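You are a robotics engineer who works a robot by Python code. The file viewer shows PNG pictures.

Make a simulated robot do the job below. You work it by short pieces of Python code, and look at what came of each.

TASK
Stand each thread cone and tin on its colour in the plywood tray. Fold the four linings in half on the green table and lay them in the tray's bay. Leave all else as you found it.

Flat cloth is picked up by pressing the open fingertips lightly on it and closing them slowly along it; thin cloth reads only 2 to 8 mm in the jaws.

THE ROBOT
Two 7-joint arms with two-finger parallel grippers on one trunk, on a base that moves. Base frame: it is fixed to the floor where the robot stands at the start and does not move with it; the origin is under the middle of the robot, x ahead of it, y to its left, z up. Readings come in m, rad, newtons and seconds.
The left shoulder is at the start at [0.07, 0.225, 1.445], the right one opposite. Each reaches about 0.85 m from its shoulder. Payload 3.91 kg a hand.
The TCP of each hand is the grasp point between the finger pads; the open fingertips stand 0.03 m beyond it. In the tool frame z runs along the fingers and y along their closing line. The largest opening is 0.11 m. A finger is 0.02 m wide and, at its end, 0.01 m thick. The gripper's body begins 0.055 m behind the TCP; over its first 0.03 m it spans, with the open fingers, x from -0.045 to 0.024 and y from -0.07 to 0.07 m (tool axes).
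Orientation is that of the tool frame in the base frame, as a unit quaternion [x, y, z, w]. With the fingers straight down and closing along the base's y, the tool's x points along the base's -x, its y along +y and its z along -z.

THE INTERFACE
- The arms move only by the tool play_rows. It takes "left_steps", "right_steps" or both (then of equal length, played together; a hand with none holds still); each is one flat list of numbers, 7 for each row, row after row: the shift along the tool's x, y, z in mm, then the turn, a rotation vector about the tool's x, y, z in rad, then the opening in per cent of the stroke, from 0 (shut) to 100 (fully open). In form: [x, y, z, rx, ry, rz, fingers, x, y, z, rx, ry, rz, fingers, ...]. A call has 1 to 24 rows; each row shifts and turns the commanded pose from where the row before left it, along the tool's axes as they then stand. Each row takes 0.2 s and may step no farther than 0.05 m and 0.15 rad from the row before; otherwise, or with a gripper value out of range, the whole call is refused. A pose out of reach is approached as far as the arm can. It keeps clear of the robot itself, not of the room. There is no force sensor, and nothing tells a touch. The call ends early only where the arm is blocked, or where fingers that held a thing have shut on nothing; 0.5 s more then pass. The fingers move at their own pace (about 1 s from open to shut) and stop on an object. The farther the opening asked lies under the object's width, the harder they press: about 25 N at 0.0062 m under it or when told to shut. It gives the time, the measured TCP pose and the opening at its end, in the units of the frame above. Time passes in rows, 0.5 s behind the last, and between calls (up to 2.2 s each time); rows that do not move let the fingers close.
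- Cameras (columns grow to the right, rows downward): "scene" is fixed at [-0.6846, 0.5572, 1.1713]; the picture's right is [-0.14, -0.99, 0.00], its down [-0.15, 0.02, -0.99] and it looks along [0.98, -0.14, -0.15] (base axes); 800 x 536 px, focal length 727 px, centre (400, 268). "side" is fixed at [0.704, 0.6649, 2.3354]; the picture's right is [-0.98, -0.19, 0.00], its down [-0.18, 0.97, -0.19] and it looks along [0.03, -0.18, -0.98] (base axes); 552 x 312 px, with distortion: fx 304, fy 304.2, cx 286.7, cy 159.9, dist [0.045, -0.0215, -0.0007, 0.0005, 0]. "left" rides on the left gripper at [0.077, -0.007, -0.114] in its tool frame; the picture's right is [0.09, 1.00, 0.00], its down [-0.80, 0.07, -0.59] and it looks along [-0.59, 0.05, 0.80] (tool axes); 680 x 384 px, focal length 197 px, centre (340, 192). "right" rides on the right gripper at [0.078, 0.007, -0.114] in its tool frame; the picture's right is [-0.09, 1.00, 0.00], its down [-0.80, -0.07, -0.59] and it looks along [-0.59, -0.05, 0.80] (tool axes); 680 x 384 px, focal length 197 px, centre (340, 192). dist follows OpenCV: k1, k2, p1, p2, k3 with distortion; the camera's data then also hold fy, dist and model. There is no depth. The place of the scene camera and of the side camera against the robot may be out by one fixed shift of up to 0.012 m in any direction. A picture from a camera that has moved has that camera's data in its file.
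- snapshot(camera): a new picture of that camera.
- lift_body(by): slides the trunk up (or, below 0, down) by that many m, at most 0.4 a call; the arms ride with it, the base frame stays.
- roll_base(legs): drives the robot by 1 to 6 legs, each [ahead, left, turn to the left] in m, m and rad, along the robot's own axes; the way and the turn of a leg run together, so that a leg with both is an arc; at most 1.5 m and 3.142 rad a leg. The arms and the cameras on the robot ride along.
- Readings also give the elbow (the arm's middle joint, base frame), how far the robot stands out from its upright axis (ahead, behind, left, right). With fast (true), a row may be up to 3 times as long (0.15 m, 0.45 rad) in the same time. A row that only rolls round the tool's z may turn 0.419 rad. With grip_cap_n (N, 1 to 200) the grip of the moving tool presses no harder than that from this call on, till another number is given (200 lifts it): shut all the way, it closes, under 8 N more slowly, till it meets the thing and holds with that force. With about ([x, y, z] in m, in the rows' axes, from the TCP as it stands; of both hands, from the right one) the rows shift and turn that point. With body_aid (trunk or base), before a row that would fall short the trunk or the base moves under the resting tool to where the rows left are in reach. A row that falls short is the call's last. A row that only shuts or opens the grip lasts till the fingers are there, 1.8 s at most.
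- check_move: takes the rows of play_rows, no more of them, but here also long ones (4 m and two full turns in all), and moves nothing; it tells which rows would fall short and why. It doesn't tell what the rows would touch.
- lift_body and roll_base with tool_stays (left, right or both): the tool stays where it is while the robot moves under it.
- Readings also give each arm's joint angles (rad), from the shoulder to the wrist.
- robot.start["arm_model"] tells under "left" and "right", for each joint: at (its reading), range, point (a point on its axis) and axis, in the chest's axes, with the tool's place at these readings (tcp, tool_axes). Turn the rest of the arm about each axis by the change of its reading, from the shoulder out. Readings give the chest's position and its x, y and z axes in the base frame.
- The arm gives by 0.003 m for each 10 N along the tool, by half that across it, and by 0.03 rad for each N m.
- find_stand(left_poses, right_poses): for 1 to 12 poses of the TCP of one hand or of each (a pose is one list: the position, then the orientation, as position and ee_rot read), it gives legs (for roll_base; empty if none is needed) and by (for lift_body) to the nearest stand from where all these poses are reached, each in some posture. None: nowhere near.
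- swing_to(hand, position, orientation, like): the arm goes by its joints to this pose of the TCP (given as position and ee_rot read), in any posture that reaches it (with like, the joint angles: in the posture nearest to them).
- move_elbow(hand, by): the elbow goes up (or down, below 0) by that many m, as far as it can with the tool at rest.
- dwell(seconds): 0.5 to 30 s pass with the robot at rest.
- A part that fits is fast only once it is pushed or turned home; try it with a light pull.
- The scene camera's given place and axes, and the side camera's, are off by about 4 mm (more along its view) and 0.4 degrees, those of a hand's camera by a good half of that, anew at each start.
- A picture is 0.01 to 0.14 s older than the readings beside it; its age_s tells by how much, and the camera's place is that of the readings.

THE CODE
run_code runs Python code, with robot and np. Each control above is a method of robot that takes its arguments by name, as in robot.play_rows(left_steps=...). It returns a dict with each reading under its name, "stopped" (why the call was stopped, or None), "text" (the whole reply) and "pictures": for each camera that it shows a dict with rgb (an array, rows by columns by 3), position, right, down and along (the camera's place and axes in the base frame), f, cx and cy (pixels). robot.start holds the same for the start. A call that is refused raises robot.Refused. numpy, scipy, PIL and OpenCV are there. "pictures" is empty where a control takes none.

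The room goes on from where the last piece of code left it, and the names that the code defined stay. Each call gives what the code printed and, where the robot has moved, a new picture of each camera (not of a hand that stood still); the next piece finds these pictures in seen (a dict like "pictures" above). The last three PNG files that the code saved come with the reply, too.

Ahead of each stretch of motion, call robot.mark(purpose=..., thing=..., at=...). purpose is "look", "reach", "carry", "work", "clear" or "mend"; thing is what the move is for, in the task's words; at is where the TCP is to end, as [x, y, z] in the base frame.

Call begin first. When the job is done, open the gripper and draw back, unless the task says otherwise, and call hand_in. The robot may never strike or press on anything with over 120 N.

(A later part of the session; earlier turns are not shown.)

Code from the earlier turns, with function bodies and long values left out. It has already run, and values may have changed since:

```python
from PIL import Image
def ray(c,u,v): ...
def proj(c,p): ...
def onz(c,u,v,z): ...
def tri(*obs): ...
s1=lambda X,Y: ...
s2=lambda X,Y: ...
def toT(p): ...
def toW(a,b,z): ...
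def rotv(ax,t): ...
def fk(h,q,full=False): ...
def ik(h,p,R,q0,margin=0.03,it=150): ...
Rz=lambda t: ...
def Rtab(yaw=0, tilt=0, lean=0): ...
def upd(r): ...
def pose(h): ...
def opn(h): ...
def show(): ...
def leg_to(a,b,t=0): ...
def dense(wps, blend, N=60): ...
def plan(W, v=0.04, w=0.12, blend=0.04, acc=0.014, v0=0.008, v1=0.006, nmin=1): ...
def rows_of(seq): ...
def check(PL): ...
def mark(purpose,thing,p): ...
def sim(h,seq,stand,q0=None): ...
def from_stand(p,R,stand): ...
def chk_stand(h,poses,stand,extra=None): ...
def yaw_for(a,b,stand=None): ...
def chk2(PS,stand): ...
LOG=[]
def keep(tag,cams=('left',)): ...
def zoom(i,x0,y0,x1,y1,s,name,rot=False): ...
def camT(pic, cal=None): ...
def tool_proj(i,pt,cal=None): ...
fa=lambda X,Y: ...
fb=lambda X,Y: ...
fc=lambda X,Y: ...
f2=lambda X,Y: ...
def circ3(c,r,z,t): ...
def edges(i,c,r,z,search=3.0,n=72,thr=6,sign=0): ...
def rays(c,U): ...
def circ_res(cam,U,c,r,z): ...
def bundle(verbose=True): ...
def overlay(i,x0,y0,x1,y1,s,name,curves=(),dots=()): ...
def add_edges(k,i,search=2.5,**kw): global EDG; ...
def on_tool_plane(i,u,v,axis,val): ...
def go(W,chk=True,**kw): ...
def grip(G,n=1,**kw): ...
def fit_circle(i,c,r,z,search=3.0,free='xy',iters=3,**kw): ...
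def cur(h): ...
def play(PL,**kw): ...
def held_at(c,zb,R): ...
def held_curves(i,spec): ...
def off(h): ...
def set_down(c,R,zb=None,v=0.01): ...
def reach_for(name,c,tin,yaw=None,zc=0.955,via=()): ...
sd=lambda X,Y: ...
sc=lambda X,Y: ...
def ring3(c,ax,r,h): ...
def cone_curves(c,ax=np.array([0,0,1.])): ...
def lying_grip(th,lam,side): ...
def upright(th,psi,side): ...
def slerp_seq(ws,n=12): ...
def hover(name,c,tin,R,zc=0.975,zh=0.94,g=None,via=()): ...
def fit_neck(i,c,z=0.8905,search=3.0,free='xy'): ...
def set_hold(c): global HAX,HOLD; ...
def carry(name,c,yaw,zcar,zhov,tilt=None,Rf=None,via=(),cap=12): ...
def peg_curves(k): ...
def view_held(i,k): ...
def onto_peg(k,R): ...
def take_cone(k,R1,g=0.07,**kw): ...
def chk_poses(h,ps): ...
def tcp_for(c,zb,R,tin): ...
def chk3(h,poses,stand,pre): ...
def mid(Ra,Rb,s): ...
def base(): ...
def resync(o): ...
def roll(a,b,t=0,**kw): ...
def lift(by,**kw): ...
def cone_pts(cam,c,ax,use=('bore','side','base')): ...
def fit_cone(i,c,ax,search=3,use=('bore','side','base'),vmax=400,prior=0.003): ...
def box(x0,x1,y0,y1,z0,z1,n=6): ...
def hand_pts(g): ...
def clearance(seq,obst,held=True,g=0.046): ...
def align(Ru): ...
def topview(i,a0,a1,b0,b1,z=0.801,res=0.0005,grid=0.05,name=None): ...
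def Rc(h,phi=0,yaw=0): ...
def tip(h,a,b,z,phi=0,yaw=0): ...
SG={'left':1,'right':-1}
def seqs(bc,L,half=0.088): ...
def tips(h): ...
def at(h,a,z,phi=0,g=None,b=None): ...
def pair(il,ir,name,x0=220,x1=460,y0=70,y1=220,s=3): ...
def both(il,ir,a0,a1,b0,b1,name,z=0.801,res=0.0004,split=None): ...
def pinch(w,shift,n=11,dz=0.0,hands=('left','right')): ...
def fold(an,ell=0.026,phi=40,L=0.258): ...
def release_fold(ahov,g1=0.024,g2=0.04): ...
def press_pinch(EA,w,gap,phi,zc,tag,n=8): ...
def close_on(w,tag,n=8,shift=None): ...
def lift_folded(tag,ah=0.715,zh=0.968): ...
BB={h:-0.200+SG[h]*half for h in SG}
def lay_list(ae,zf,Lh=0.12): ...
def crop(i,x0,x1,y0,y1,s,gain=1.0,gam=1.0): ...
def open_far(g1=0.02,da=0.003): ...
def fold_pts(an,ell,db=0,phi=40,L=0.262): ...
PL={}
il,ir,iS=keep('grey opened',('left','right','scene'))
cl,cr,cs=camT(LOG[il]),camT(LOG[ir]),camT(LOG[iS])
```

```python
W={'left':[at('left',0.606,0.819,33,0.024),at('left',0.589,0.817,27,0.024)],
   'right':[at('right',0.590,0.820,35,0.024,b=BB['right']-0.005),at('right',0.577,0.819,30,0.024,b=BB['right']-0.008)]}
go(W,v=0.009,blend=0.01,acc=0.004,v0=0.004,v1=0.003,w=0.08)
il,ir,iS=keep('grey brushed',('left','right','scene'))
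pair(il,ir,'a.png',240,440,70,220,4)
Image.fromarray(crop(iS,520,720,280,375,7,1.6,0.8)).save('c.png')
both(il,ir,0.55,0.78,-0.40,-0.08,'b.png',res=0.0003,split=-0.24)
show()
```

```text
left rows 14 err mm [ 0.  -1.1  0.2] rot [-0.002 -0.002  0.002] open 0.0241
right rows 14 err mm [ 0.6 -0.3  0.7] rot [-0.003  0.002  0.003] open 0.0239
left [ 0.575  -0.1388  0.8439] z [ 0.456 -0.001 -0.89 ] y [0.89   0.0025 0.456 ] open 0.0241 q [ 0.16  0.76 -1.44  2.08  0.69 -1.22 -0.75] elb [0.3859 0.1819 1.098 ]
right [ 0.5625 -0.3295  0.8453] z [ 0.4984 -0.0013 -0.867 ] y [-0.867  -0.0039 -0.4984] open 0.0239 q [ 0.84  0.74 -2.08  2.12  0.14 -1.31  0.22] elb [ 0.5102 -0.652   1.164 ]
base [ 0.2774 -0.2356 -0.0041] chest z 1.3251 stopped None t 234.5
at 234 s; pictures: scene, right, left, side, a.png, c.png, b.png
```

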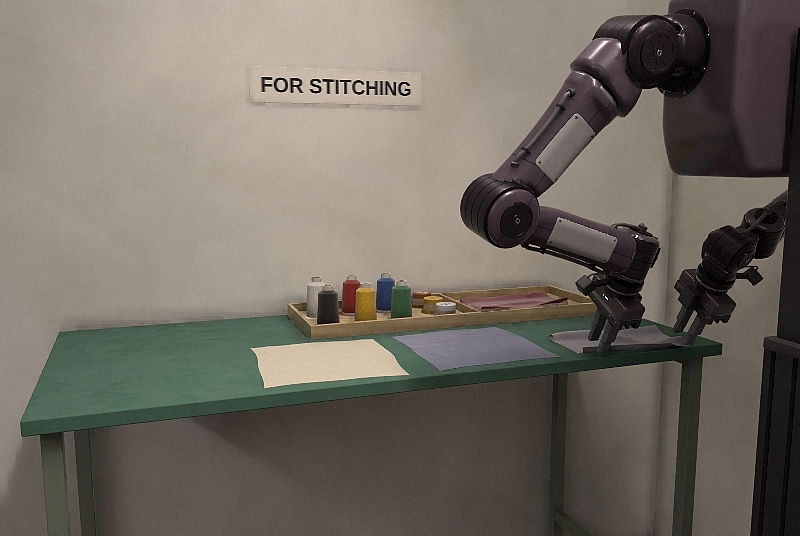

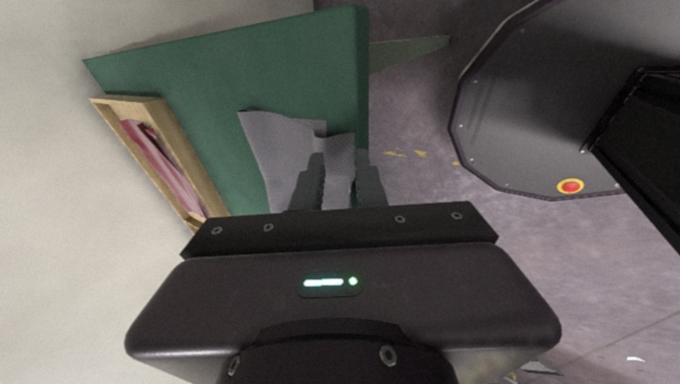

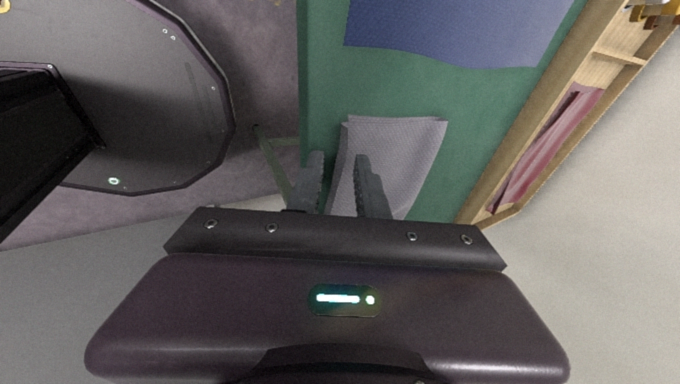

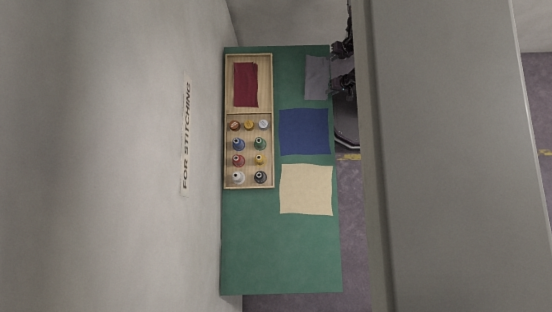

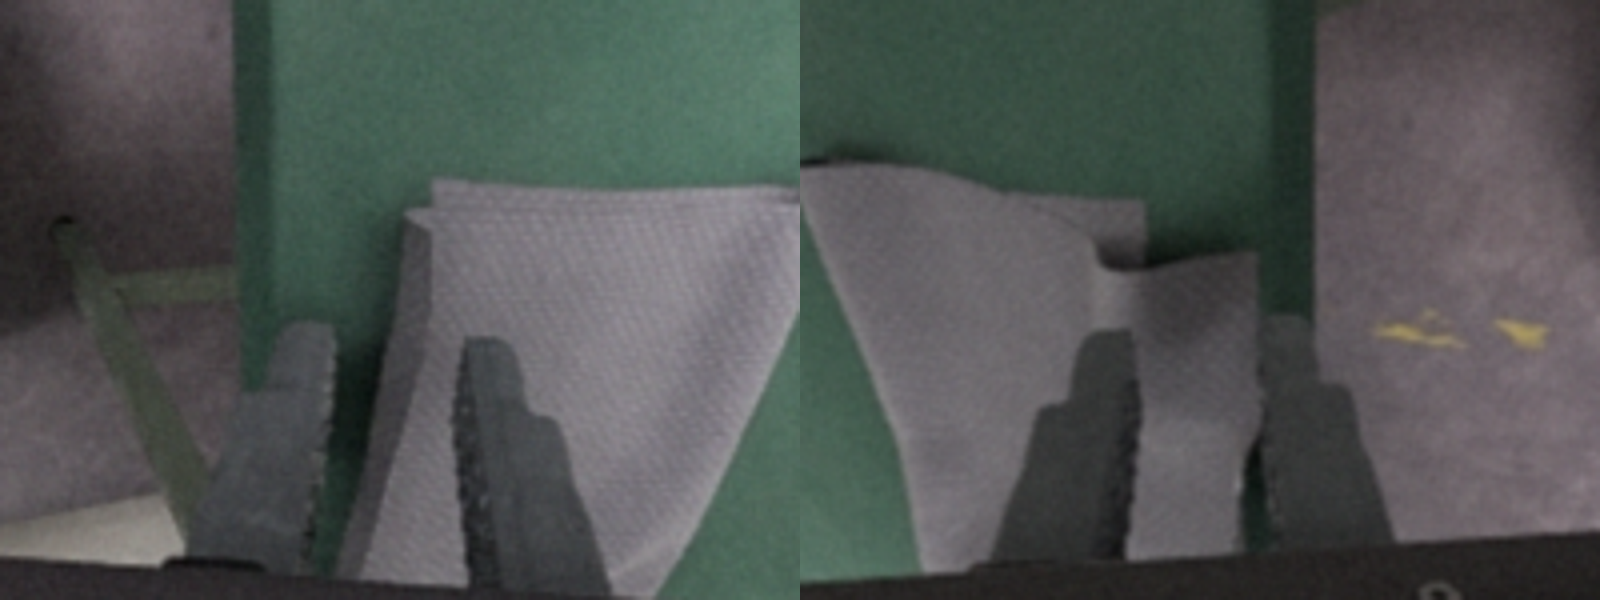

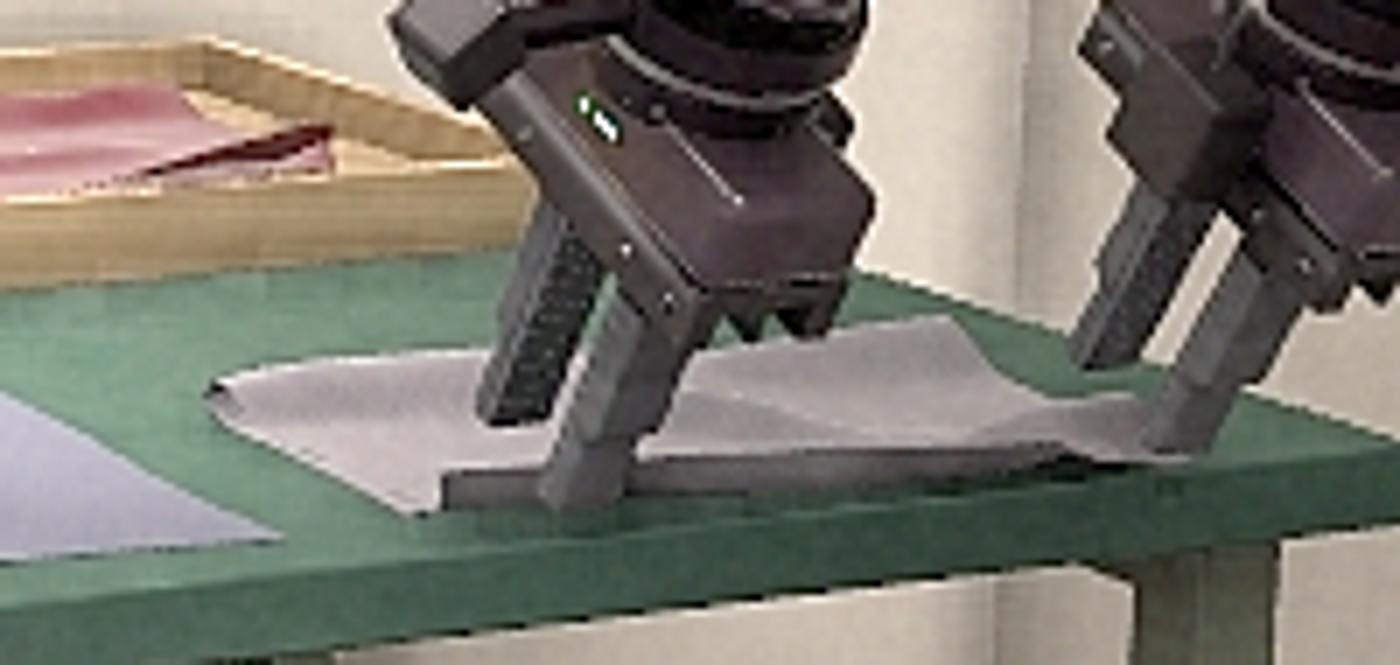

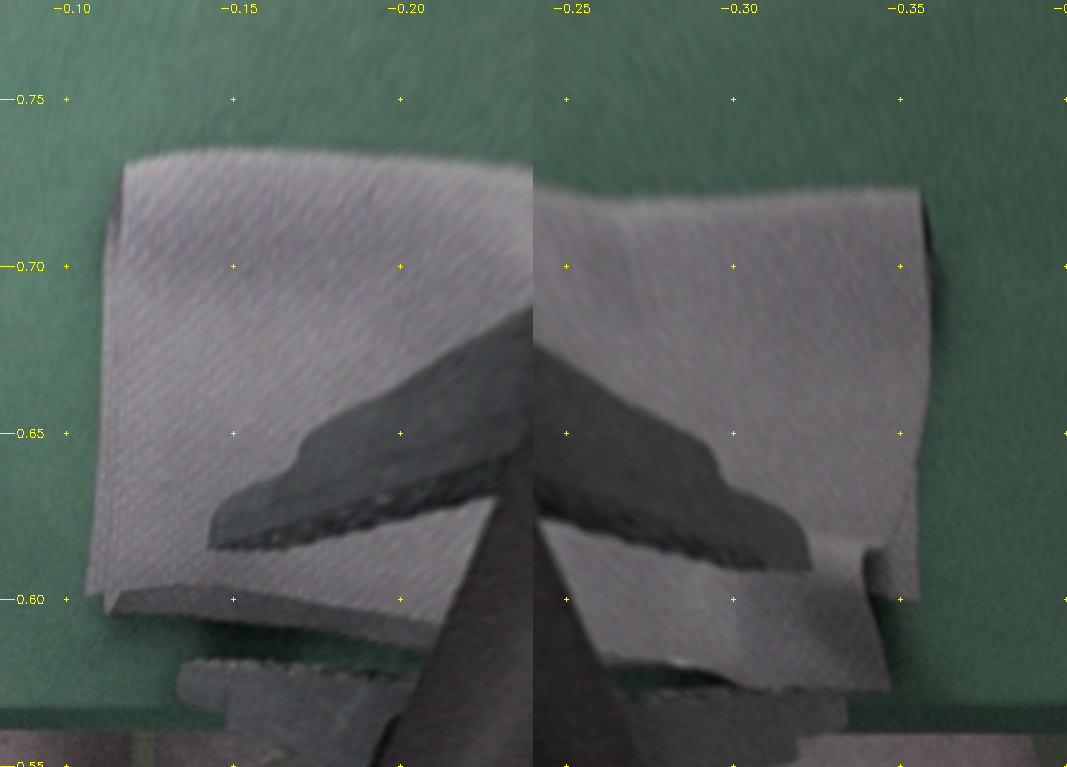

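```python
for i in range(66,100): 
    L_=LOG[i];print(i,L_['tag'],L_['cam'],np.round(L_['pose'][0],3) if 'pose' in L_ else '',L_.get('open',''))
```

```text
66 red pinched right [0.82  0.573 0.831] 0.0021
67 red smoothed left [0.841 0.755 0.84 ] 0.0319
68 red smoothed right [0.818 0.572 0.831] 0.0021
69 red pressed left [0.839 0.755 0.831] 0.0321
70 red pressed right [0.818 0.572 0.831] 0.0021
71 red pinched left [0.828 0.755 0.831] 0.0021
72 red pinched right [0.818 0.572 0.831] 0.0021
73 red folded held left [0.608 0.755 0.842] 0.0021
74 red folded held right [0.606 0.572 0.842] 0.0021
75 red folded held side  
76 red folded left [0.716 0.755 0.875] 0.0382
77 red folded right [0.712 0.572 0.875] 0.0382
78 red folded side  
79 folded red lining pressed left [0.711 0.753 0.831] 0.035
80 folded red lining pressed right [0.714 0.57  0.831] 0.035
81 folded red lining pinched left [0.702 0.751 0.835] 0.0036
82 folded red lining pinched right [0.705 0.57  0.834] 0.0068
83 folded red lining hanging left [0.703 0.753 0.995] 0.0023
84 folded red lining hanging right [0.703 0.571 0.995] 0.0027
85 folded red lining hanging scene  
86 folded red lining hanging side  
87 red at bay left [ 0.799 -0.032  0.994] 0.0023
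88 red at bay right [ 0.803 -0.214  0.995] 0.0027
89 red at bay scene  
90 red at bay side  
91 red before bay left [ 0.799 -0.032  0.994] 0.0023
92 red before bay right [ 0.803 -0.214  0.995] 0.0027
93 red before bay scene  
94 red before bay side  
95 red over bay left [ 0.922 -0.111  0.968] 0.0023
96 red over bay right [ 0.922 -0.293  0.967] 0.0027
97 red over bay scene  
98 red over bay side  
99 red laid left [ 1.05  -0.109  0.849] 0.0023
at 234 s; pictures: none, as the robot has not moved
```

```python
ims=[]
for k,(i,j) in enumerate([(76,77),(81,82)]):
    both(i,j,0.55,0.77,0.51,0.82,'t.png',res=0.0004);ims.append(np.array(Image.open('t.png')))
Image.fromarray((np.clip(np.hstack(ims)/255*1.5,0,1)**0.8*255).astype(np.uint8)).save('a.png')
Image.fromarray(np.vstack([np.hstack([crop(i,280,400,90,190,6,1.6,0.8) for i in (79,80)]),np.hstack([crop(i,280,400,90,190,6,1.6,0.8) for i in (81,82)])])).save('b.png')
import os;os.remove('t.png')
```

```text
at 234 s; pictures: a.png, b.png
```

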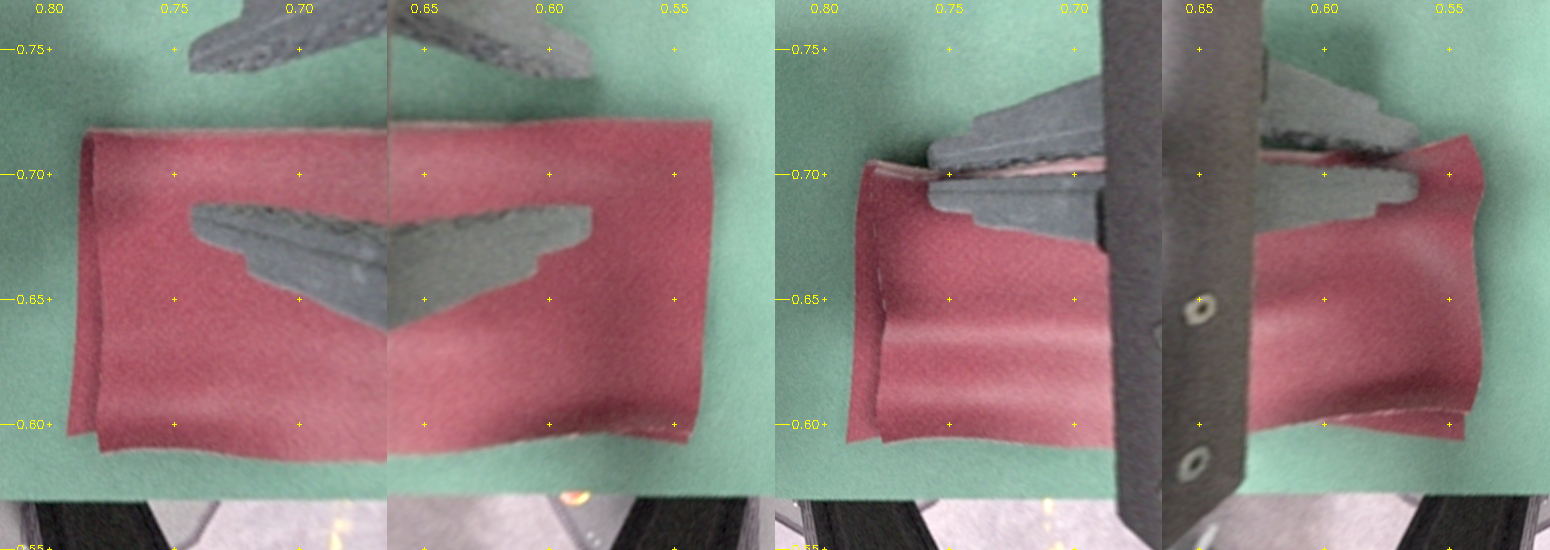

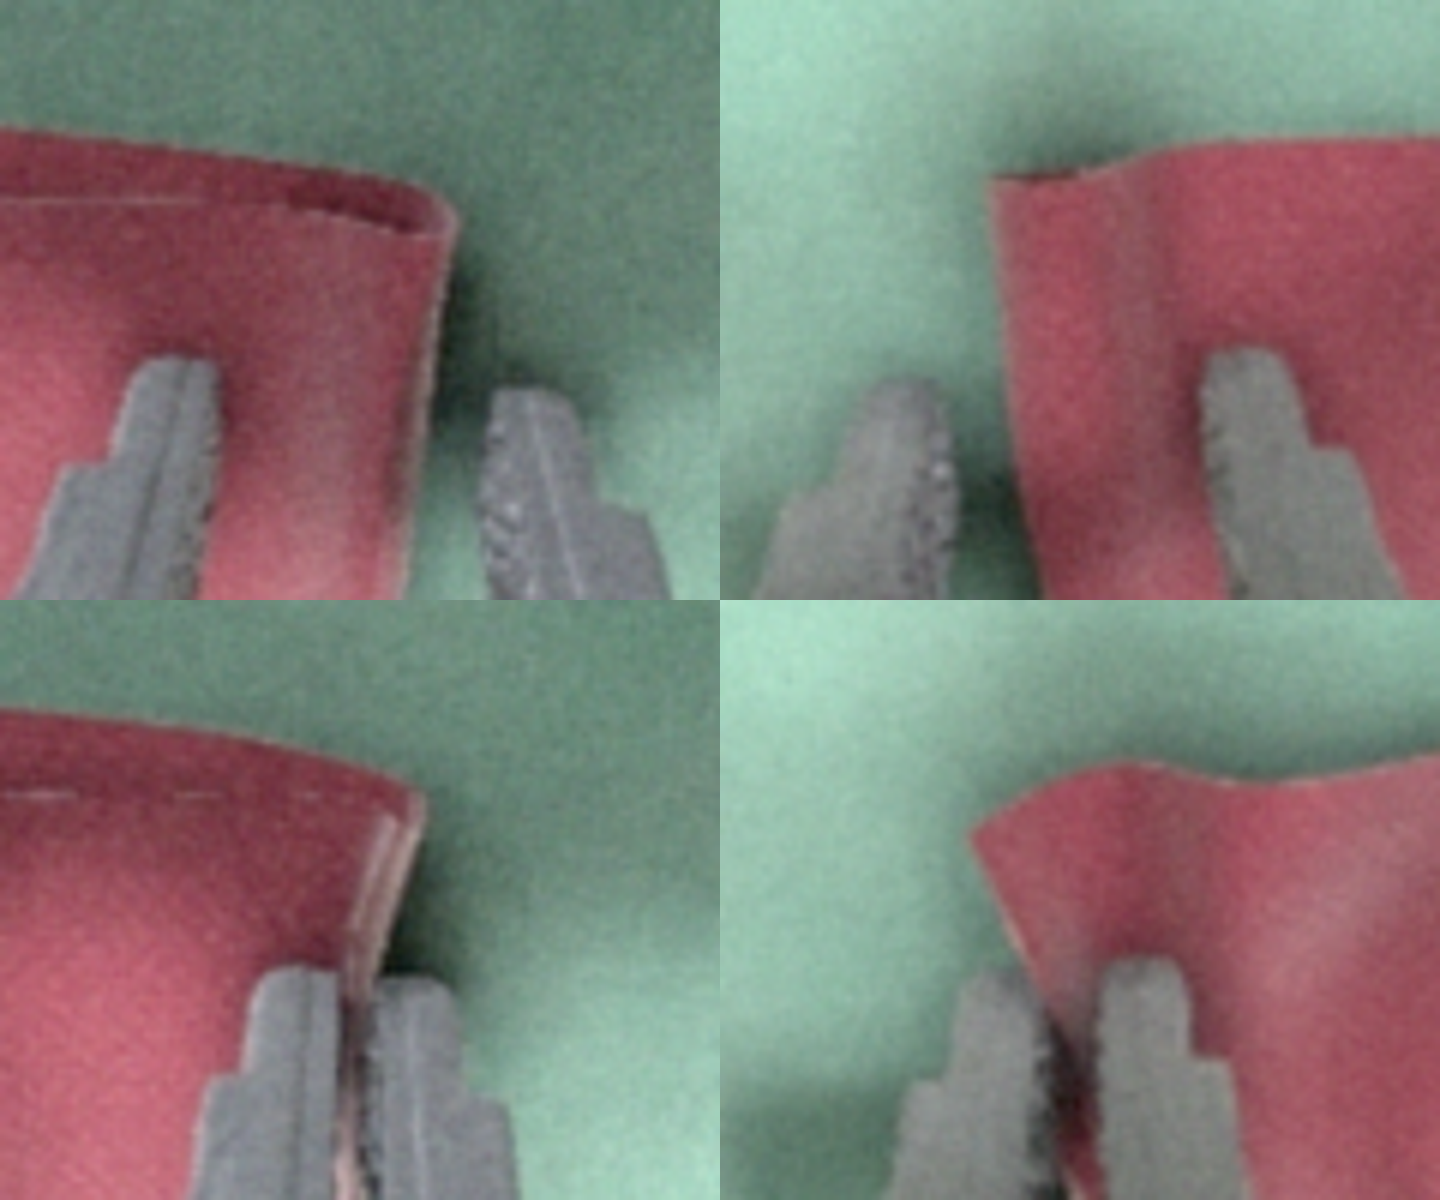

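```python
BB.update(left=-0.142,right=-0.325)
mark('reach','folded grey lining',tip('left',0.715,BB['left'],0.801,-2.6)[0])
G2={'left':0.046,'right':0.066};AH={'left':0.714,'right':0.705}
W={h:[at(h,tips(h)[0]+0.002,0.858,24,0.028,b=tips(h)[1]),at(h,0.65,0.868,12,0.04),at(h,AH[h],0.862,2,G2[h]),at(h,AH[h],0.842,-1.5,G2[h])] for h in SG}
go(W,v=[0.02,0.028,0.028,0.016],blend=0.025,acc=0.008,v0=0.005,v1=0.003)
OFF={h:off(h) for h in SG}
il,ir,iS=keep('grey folded',('left','right','scene'))
both(il,ir,0.55,0.78,-0.40,-0.08,'b.png',res=0.0003,split=-0.24)
Image.fromarray(crop(iS,520,720,280,375,7,1.6,0.8)).save('c.png')
show()
```

```text
left rows 11 err mm [-0.7 -0.9 -0.1] rot [ 0.001 -0.002  0.001] open 0.0441
right rows 11 err mm [-0.2 -0.4  0.5] rot [-0.001  0.001  0.001] open 0.065
left [ 0.7137 -0.1427  0.8718] z [-0.0241  0.0011 -0.9997] y [ 0.9997  0.0006 -0.0241] open 0.0441 q [ 0.05  0.   -0.39  1.68  0.18 -1.75 -1.36] elb [ 0.3808 -0.0175  1.027 ]
right [ 0.7054 -0.3254  0.8721] z [-0.0272 -0.0014 -0.9996] y [-0.9996 -0.0006  0.0272] open 0.065 q [ 0.02 -0.1  -0.21  1.68 -0.45 -1.76 -0.92] elb [ 0.3701 -0.4285  1.028 ]
base [ 0.2784 -0.2355 -0.0041] chest z 1.3252 stopped None t 237.3
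at 237 s; pictures: scene, right, left, side, b.png, c.png
```

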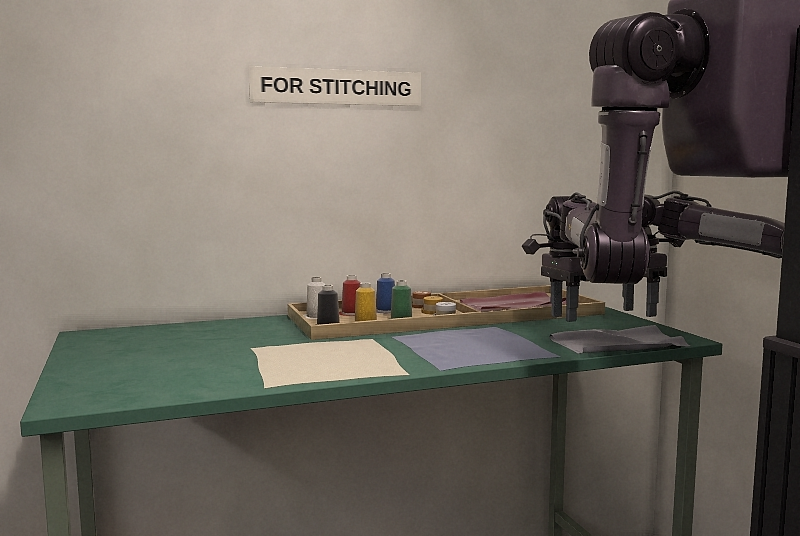

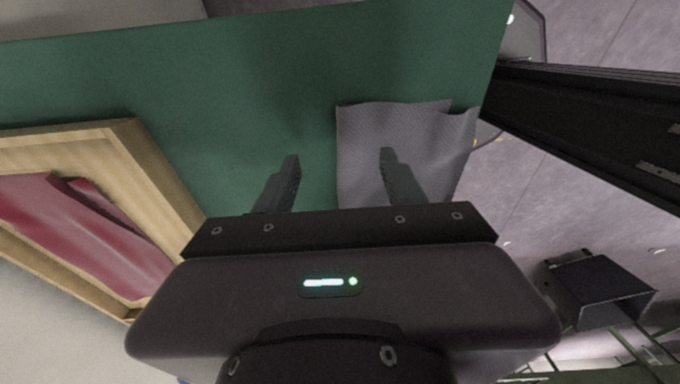

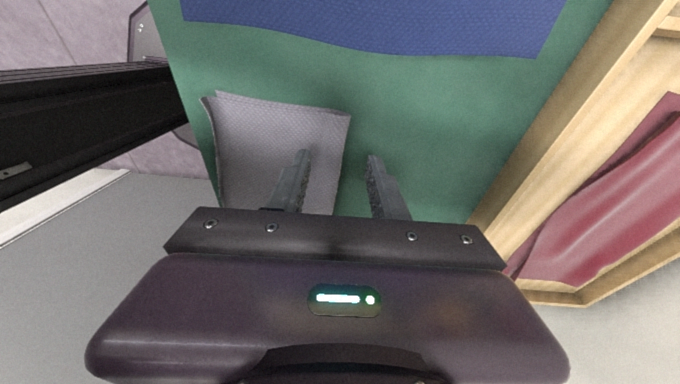

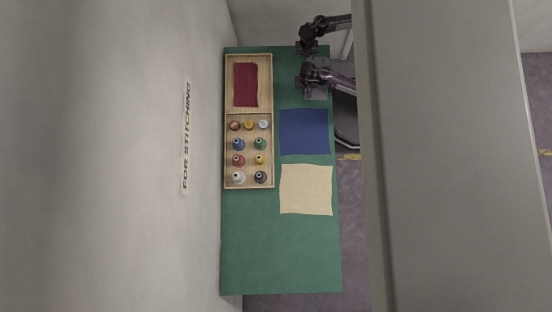

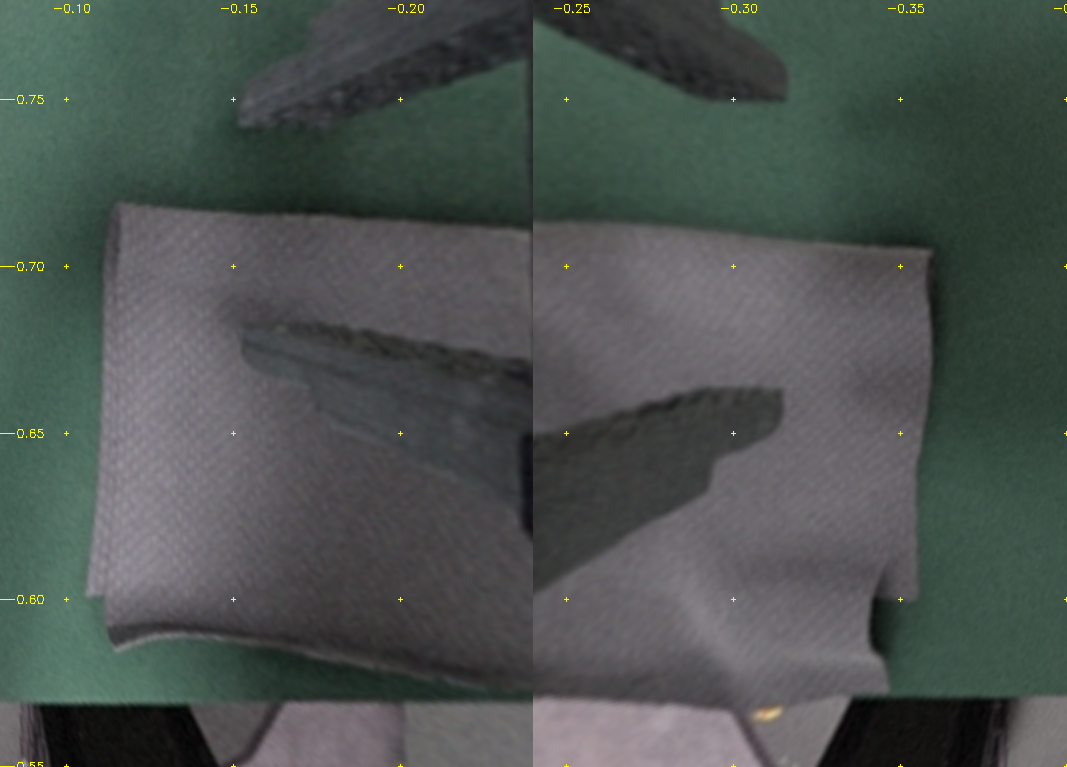

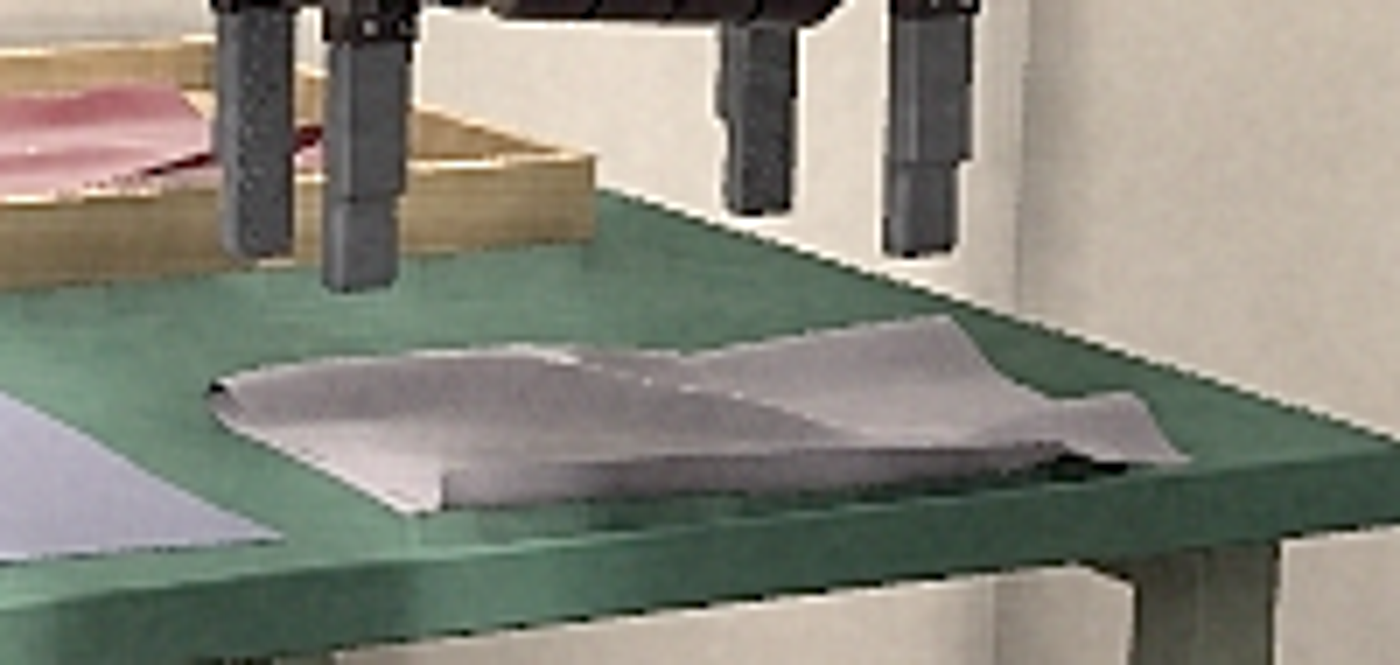

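```python
mark('work','folded grey lining',tip('left',0.716,BB['left'],0.801,-0.5)[0])
N0={'left':0.685,'right':0.665};N1={'left':0.697,'right':0.697};FF=0.735
W={h:[at(h,(N0[h]+FF)/2,0.816,-0.5,FF-N0[h]),at(h,(N0[h]+FF)/2,0.8004,-0.5,FF-N0[h])] for h in SG}
go(W,v=[0.014,0.007],v1=0.002,acc=0.005,blend=0.006)
for h in SG: print(h,'pressed',tips(h),np.round((off(h)-OFF[h])*1000,1),opn(h))
PL={}
for h in SG:
    PL[h]=[cur(h)]
    for s in list(np.linspace(0,1,9)[1:])+[1]:
        n=N0[h]+(N1[h]-N0[h])*s;PL[h].append(at(h,(n+FF)/2,0.8004,-0.5,FF-n))
play(PL)
il,ir,iS=keep('grey slid',('left','right','scene'))
both(il,ir,0.55,0.78,-0.40,-0.08,'b.png',res=0.0003,split=-0.24)
Image.fromarray(crop(iS,520,720,280,375,7,1.6,0.8)).save('c.png')
pair(il,ir,'a.png',220,460,70,220,4)
for h in SG: print(h,'slid',tips(h),np.round((off(h)-OFF[h])*1000,1),opn(h))
```

```text
left rows 6 err mm [-0.6 -1.1  1.4] rot [-0.006  0.002  0.001] open 0.049
right rows 6 err mm [-0.3 -0.7  1.4] rot [0.001 0.005 0.001] open 0.0699
left pressed [ 0.7101 -0.1424  0.8019] [ 0.1 -0.3  1.5] 0.049
right pressed [ 0.6998 -0.3253  0.8013] [-0.  -0.3  0.9] 0.0699
left rows 9 err mm [-1.3 -1.6  1.1] rot [-0.004  0.003 -0.002] open 0.0376
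right rows 9 err mm [-0.9  0.3  1.5] rot [0.    0.007 0.003] open 0.039
left slid [ 0.7153 -0.1428  0.8016] [-0.6 -0.7  1.2] 0.0376
right slid [ 0.7151 -0.3243  0.8014] [-0.7  0.7  1. ] 0.039
at 241 s; pictures: scene, right, left, side, b.png, c.png, a.png
```

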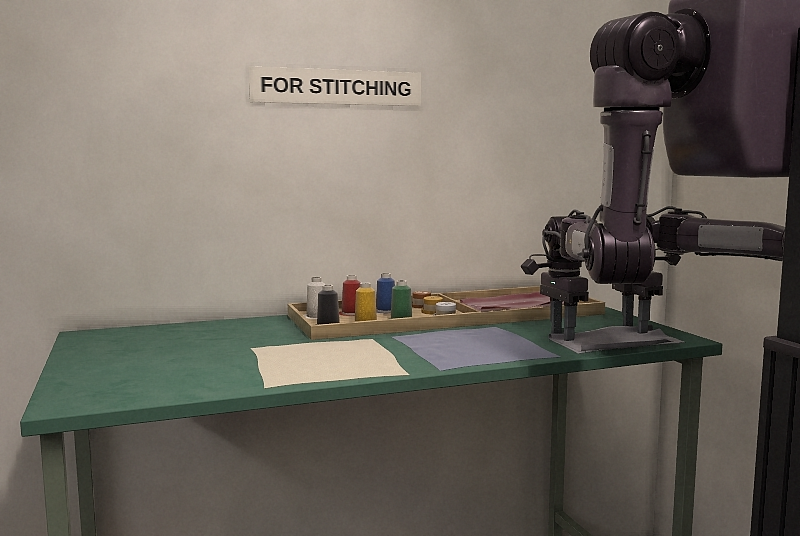

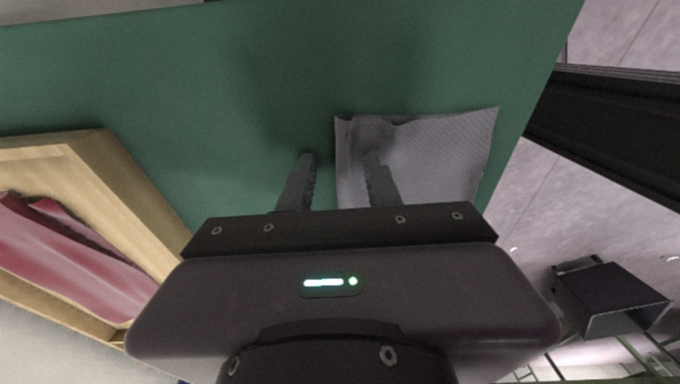

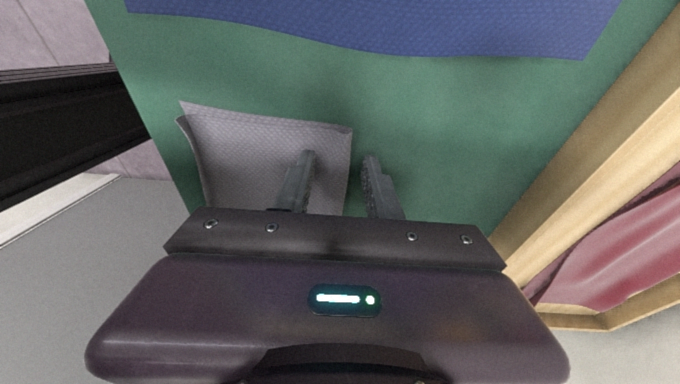

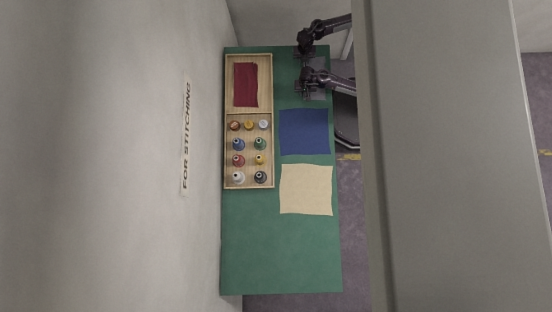

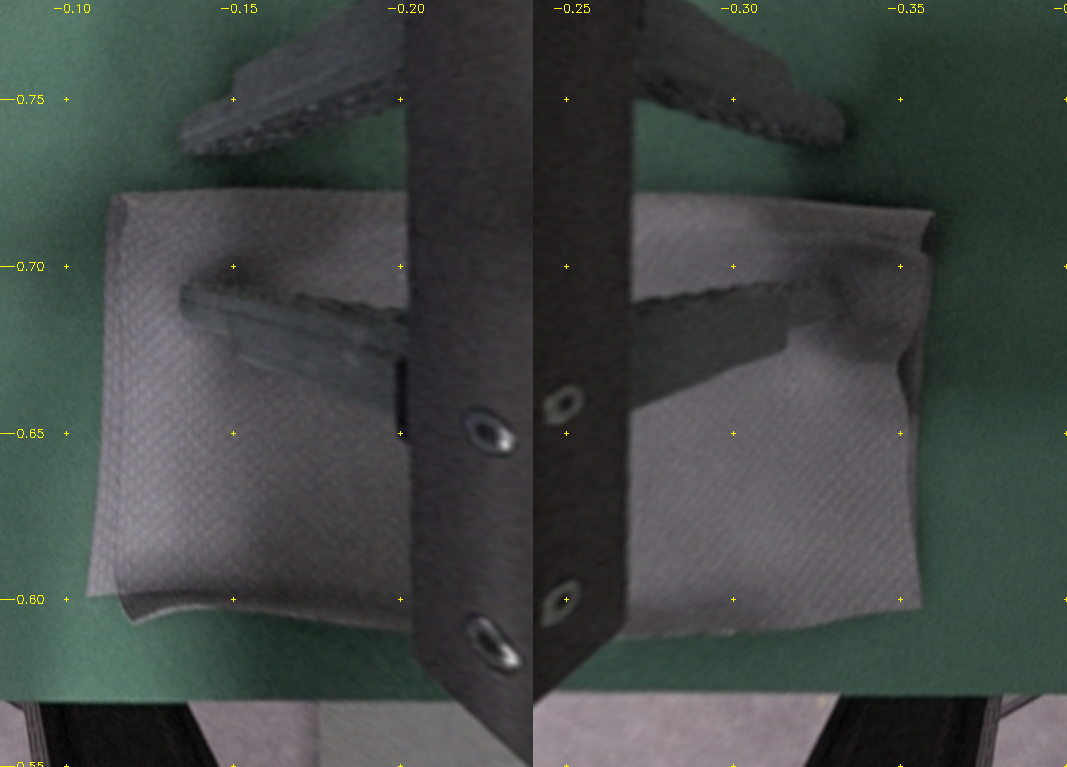

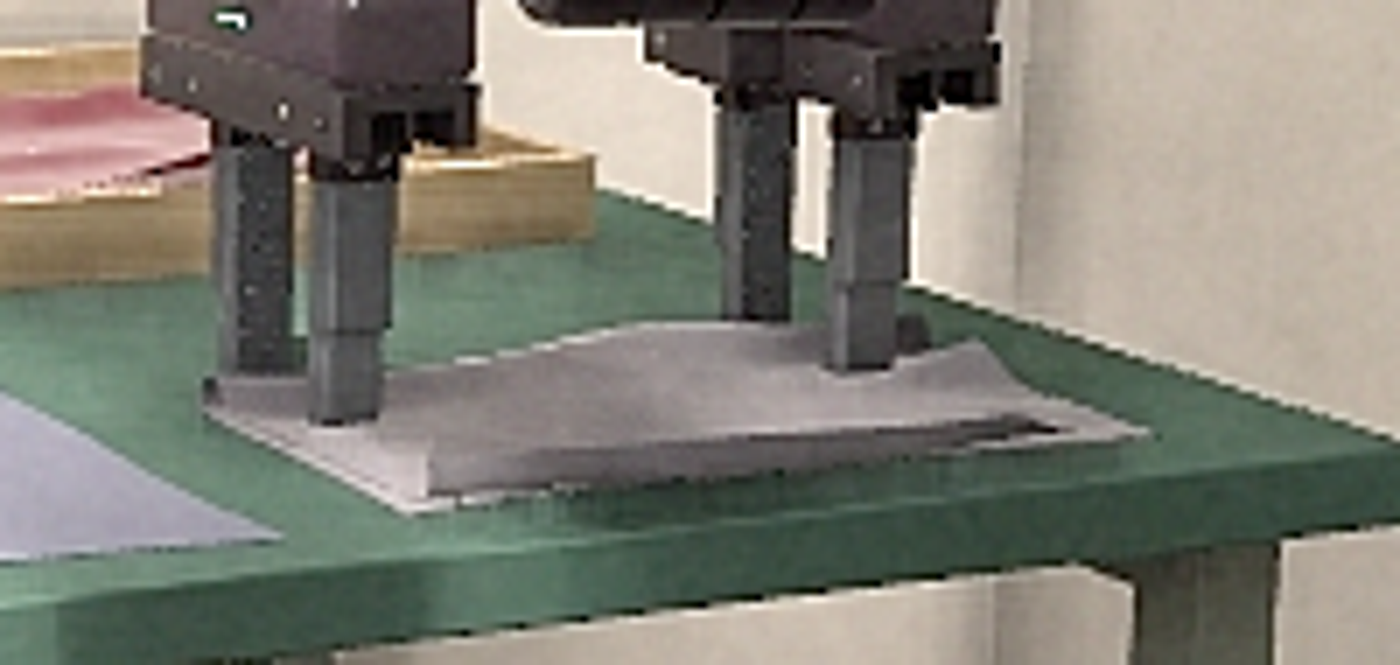

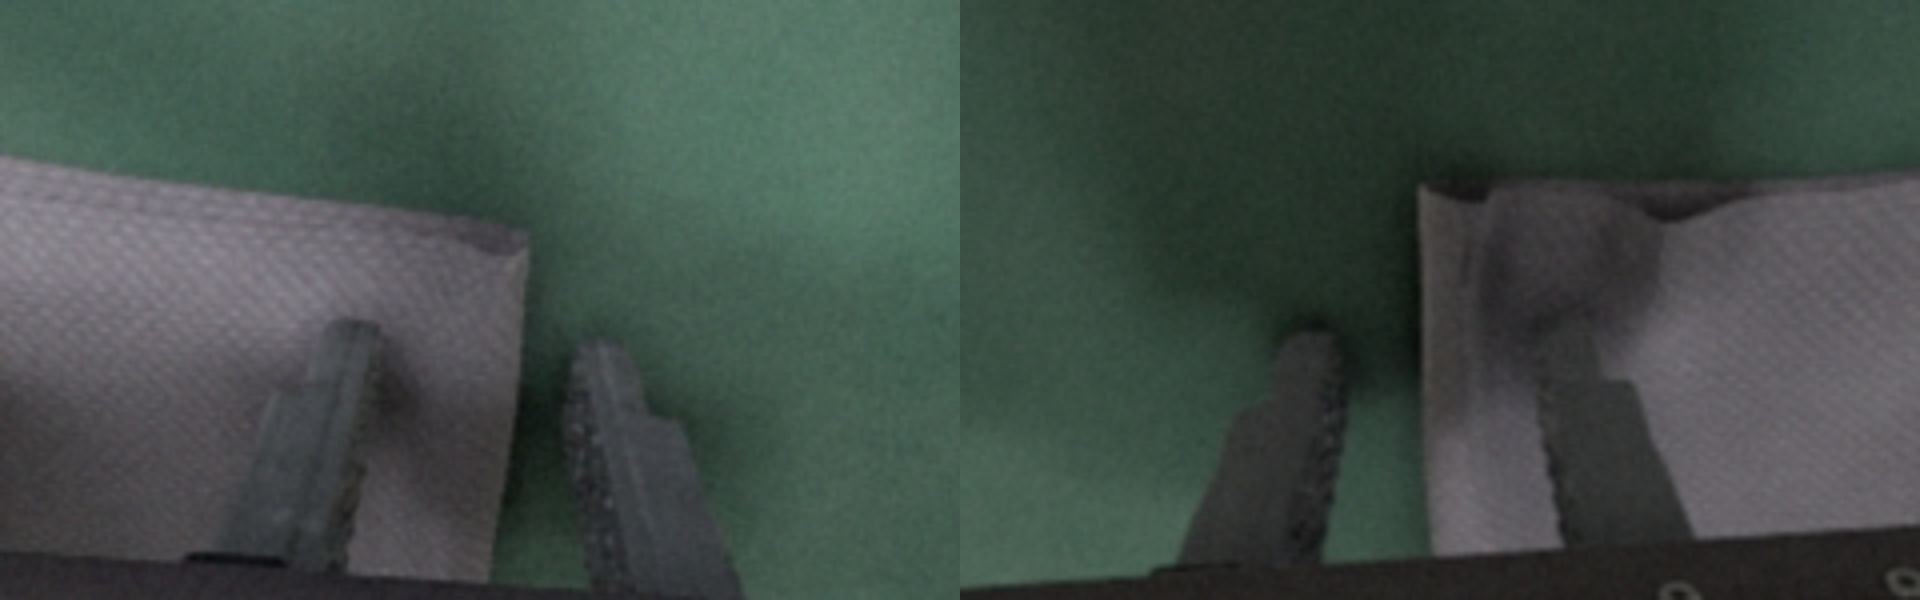

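```python
def crease_close(n1,ff,tag,phi=-2.4,zc=0.7997,n=9,fwd=0.003):
    PL={}
    for h in SG:
        w=ff[h]-n1[h];PL[h]=[cur(h)]
        for k,s in enumerate(list(np.linspace(0,1,n+1))+[1,1]):
            g=w*(1-s);PL[h].append(at(h,n1[h]+fwd*s+g/2,zc,phi,g))
    play(PL,grip_cap_n=200)
    for h in SG: print(h,'pinched',tips(h),np.round((off(h)-OFF[h])*1000,1),opn(h))
    return keep(tag+' pinched',('left','right','scene'))
mark('work','folded grey lining',tip('left',0.70,BB['left'],0.801,-2.4)[0])
il,ir,iS=crease_close(N1,{h:FF for h in SG},'folded grey')
both(il,ir,0.55,0.78,-0.40,-0.08,'b.png',res=0.0003,split=-0.24)
Image.fromarray(crop(iS,520,720,280,375,7,1.6,0.8)).save('c.png')
pair(il,ir,'a.png',280,400,90,190,6)
```

```text
left rows 12 err mm [ 1.7 -2.7  4.1] rot [-0.007 -0.014 -0.001] open 0.0034
right rows 12 err mm [ 1.9 -0.1  2.3] rot [ 0.005 -0.01   0.   ] open 0.004
left pinched [ 0.7029 -0.144   0.8039] [ 2.4 -1.8  4.2] 0.0034
right pinched [ 0.7024 -0.3245  0.8015] [2.1 0.3 1.8] 0.004
at 244 s; pictures: scene, right, left, side, b.png, c.png, a.png
```

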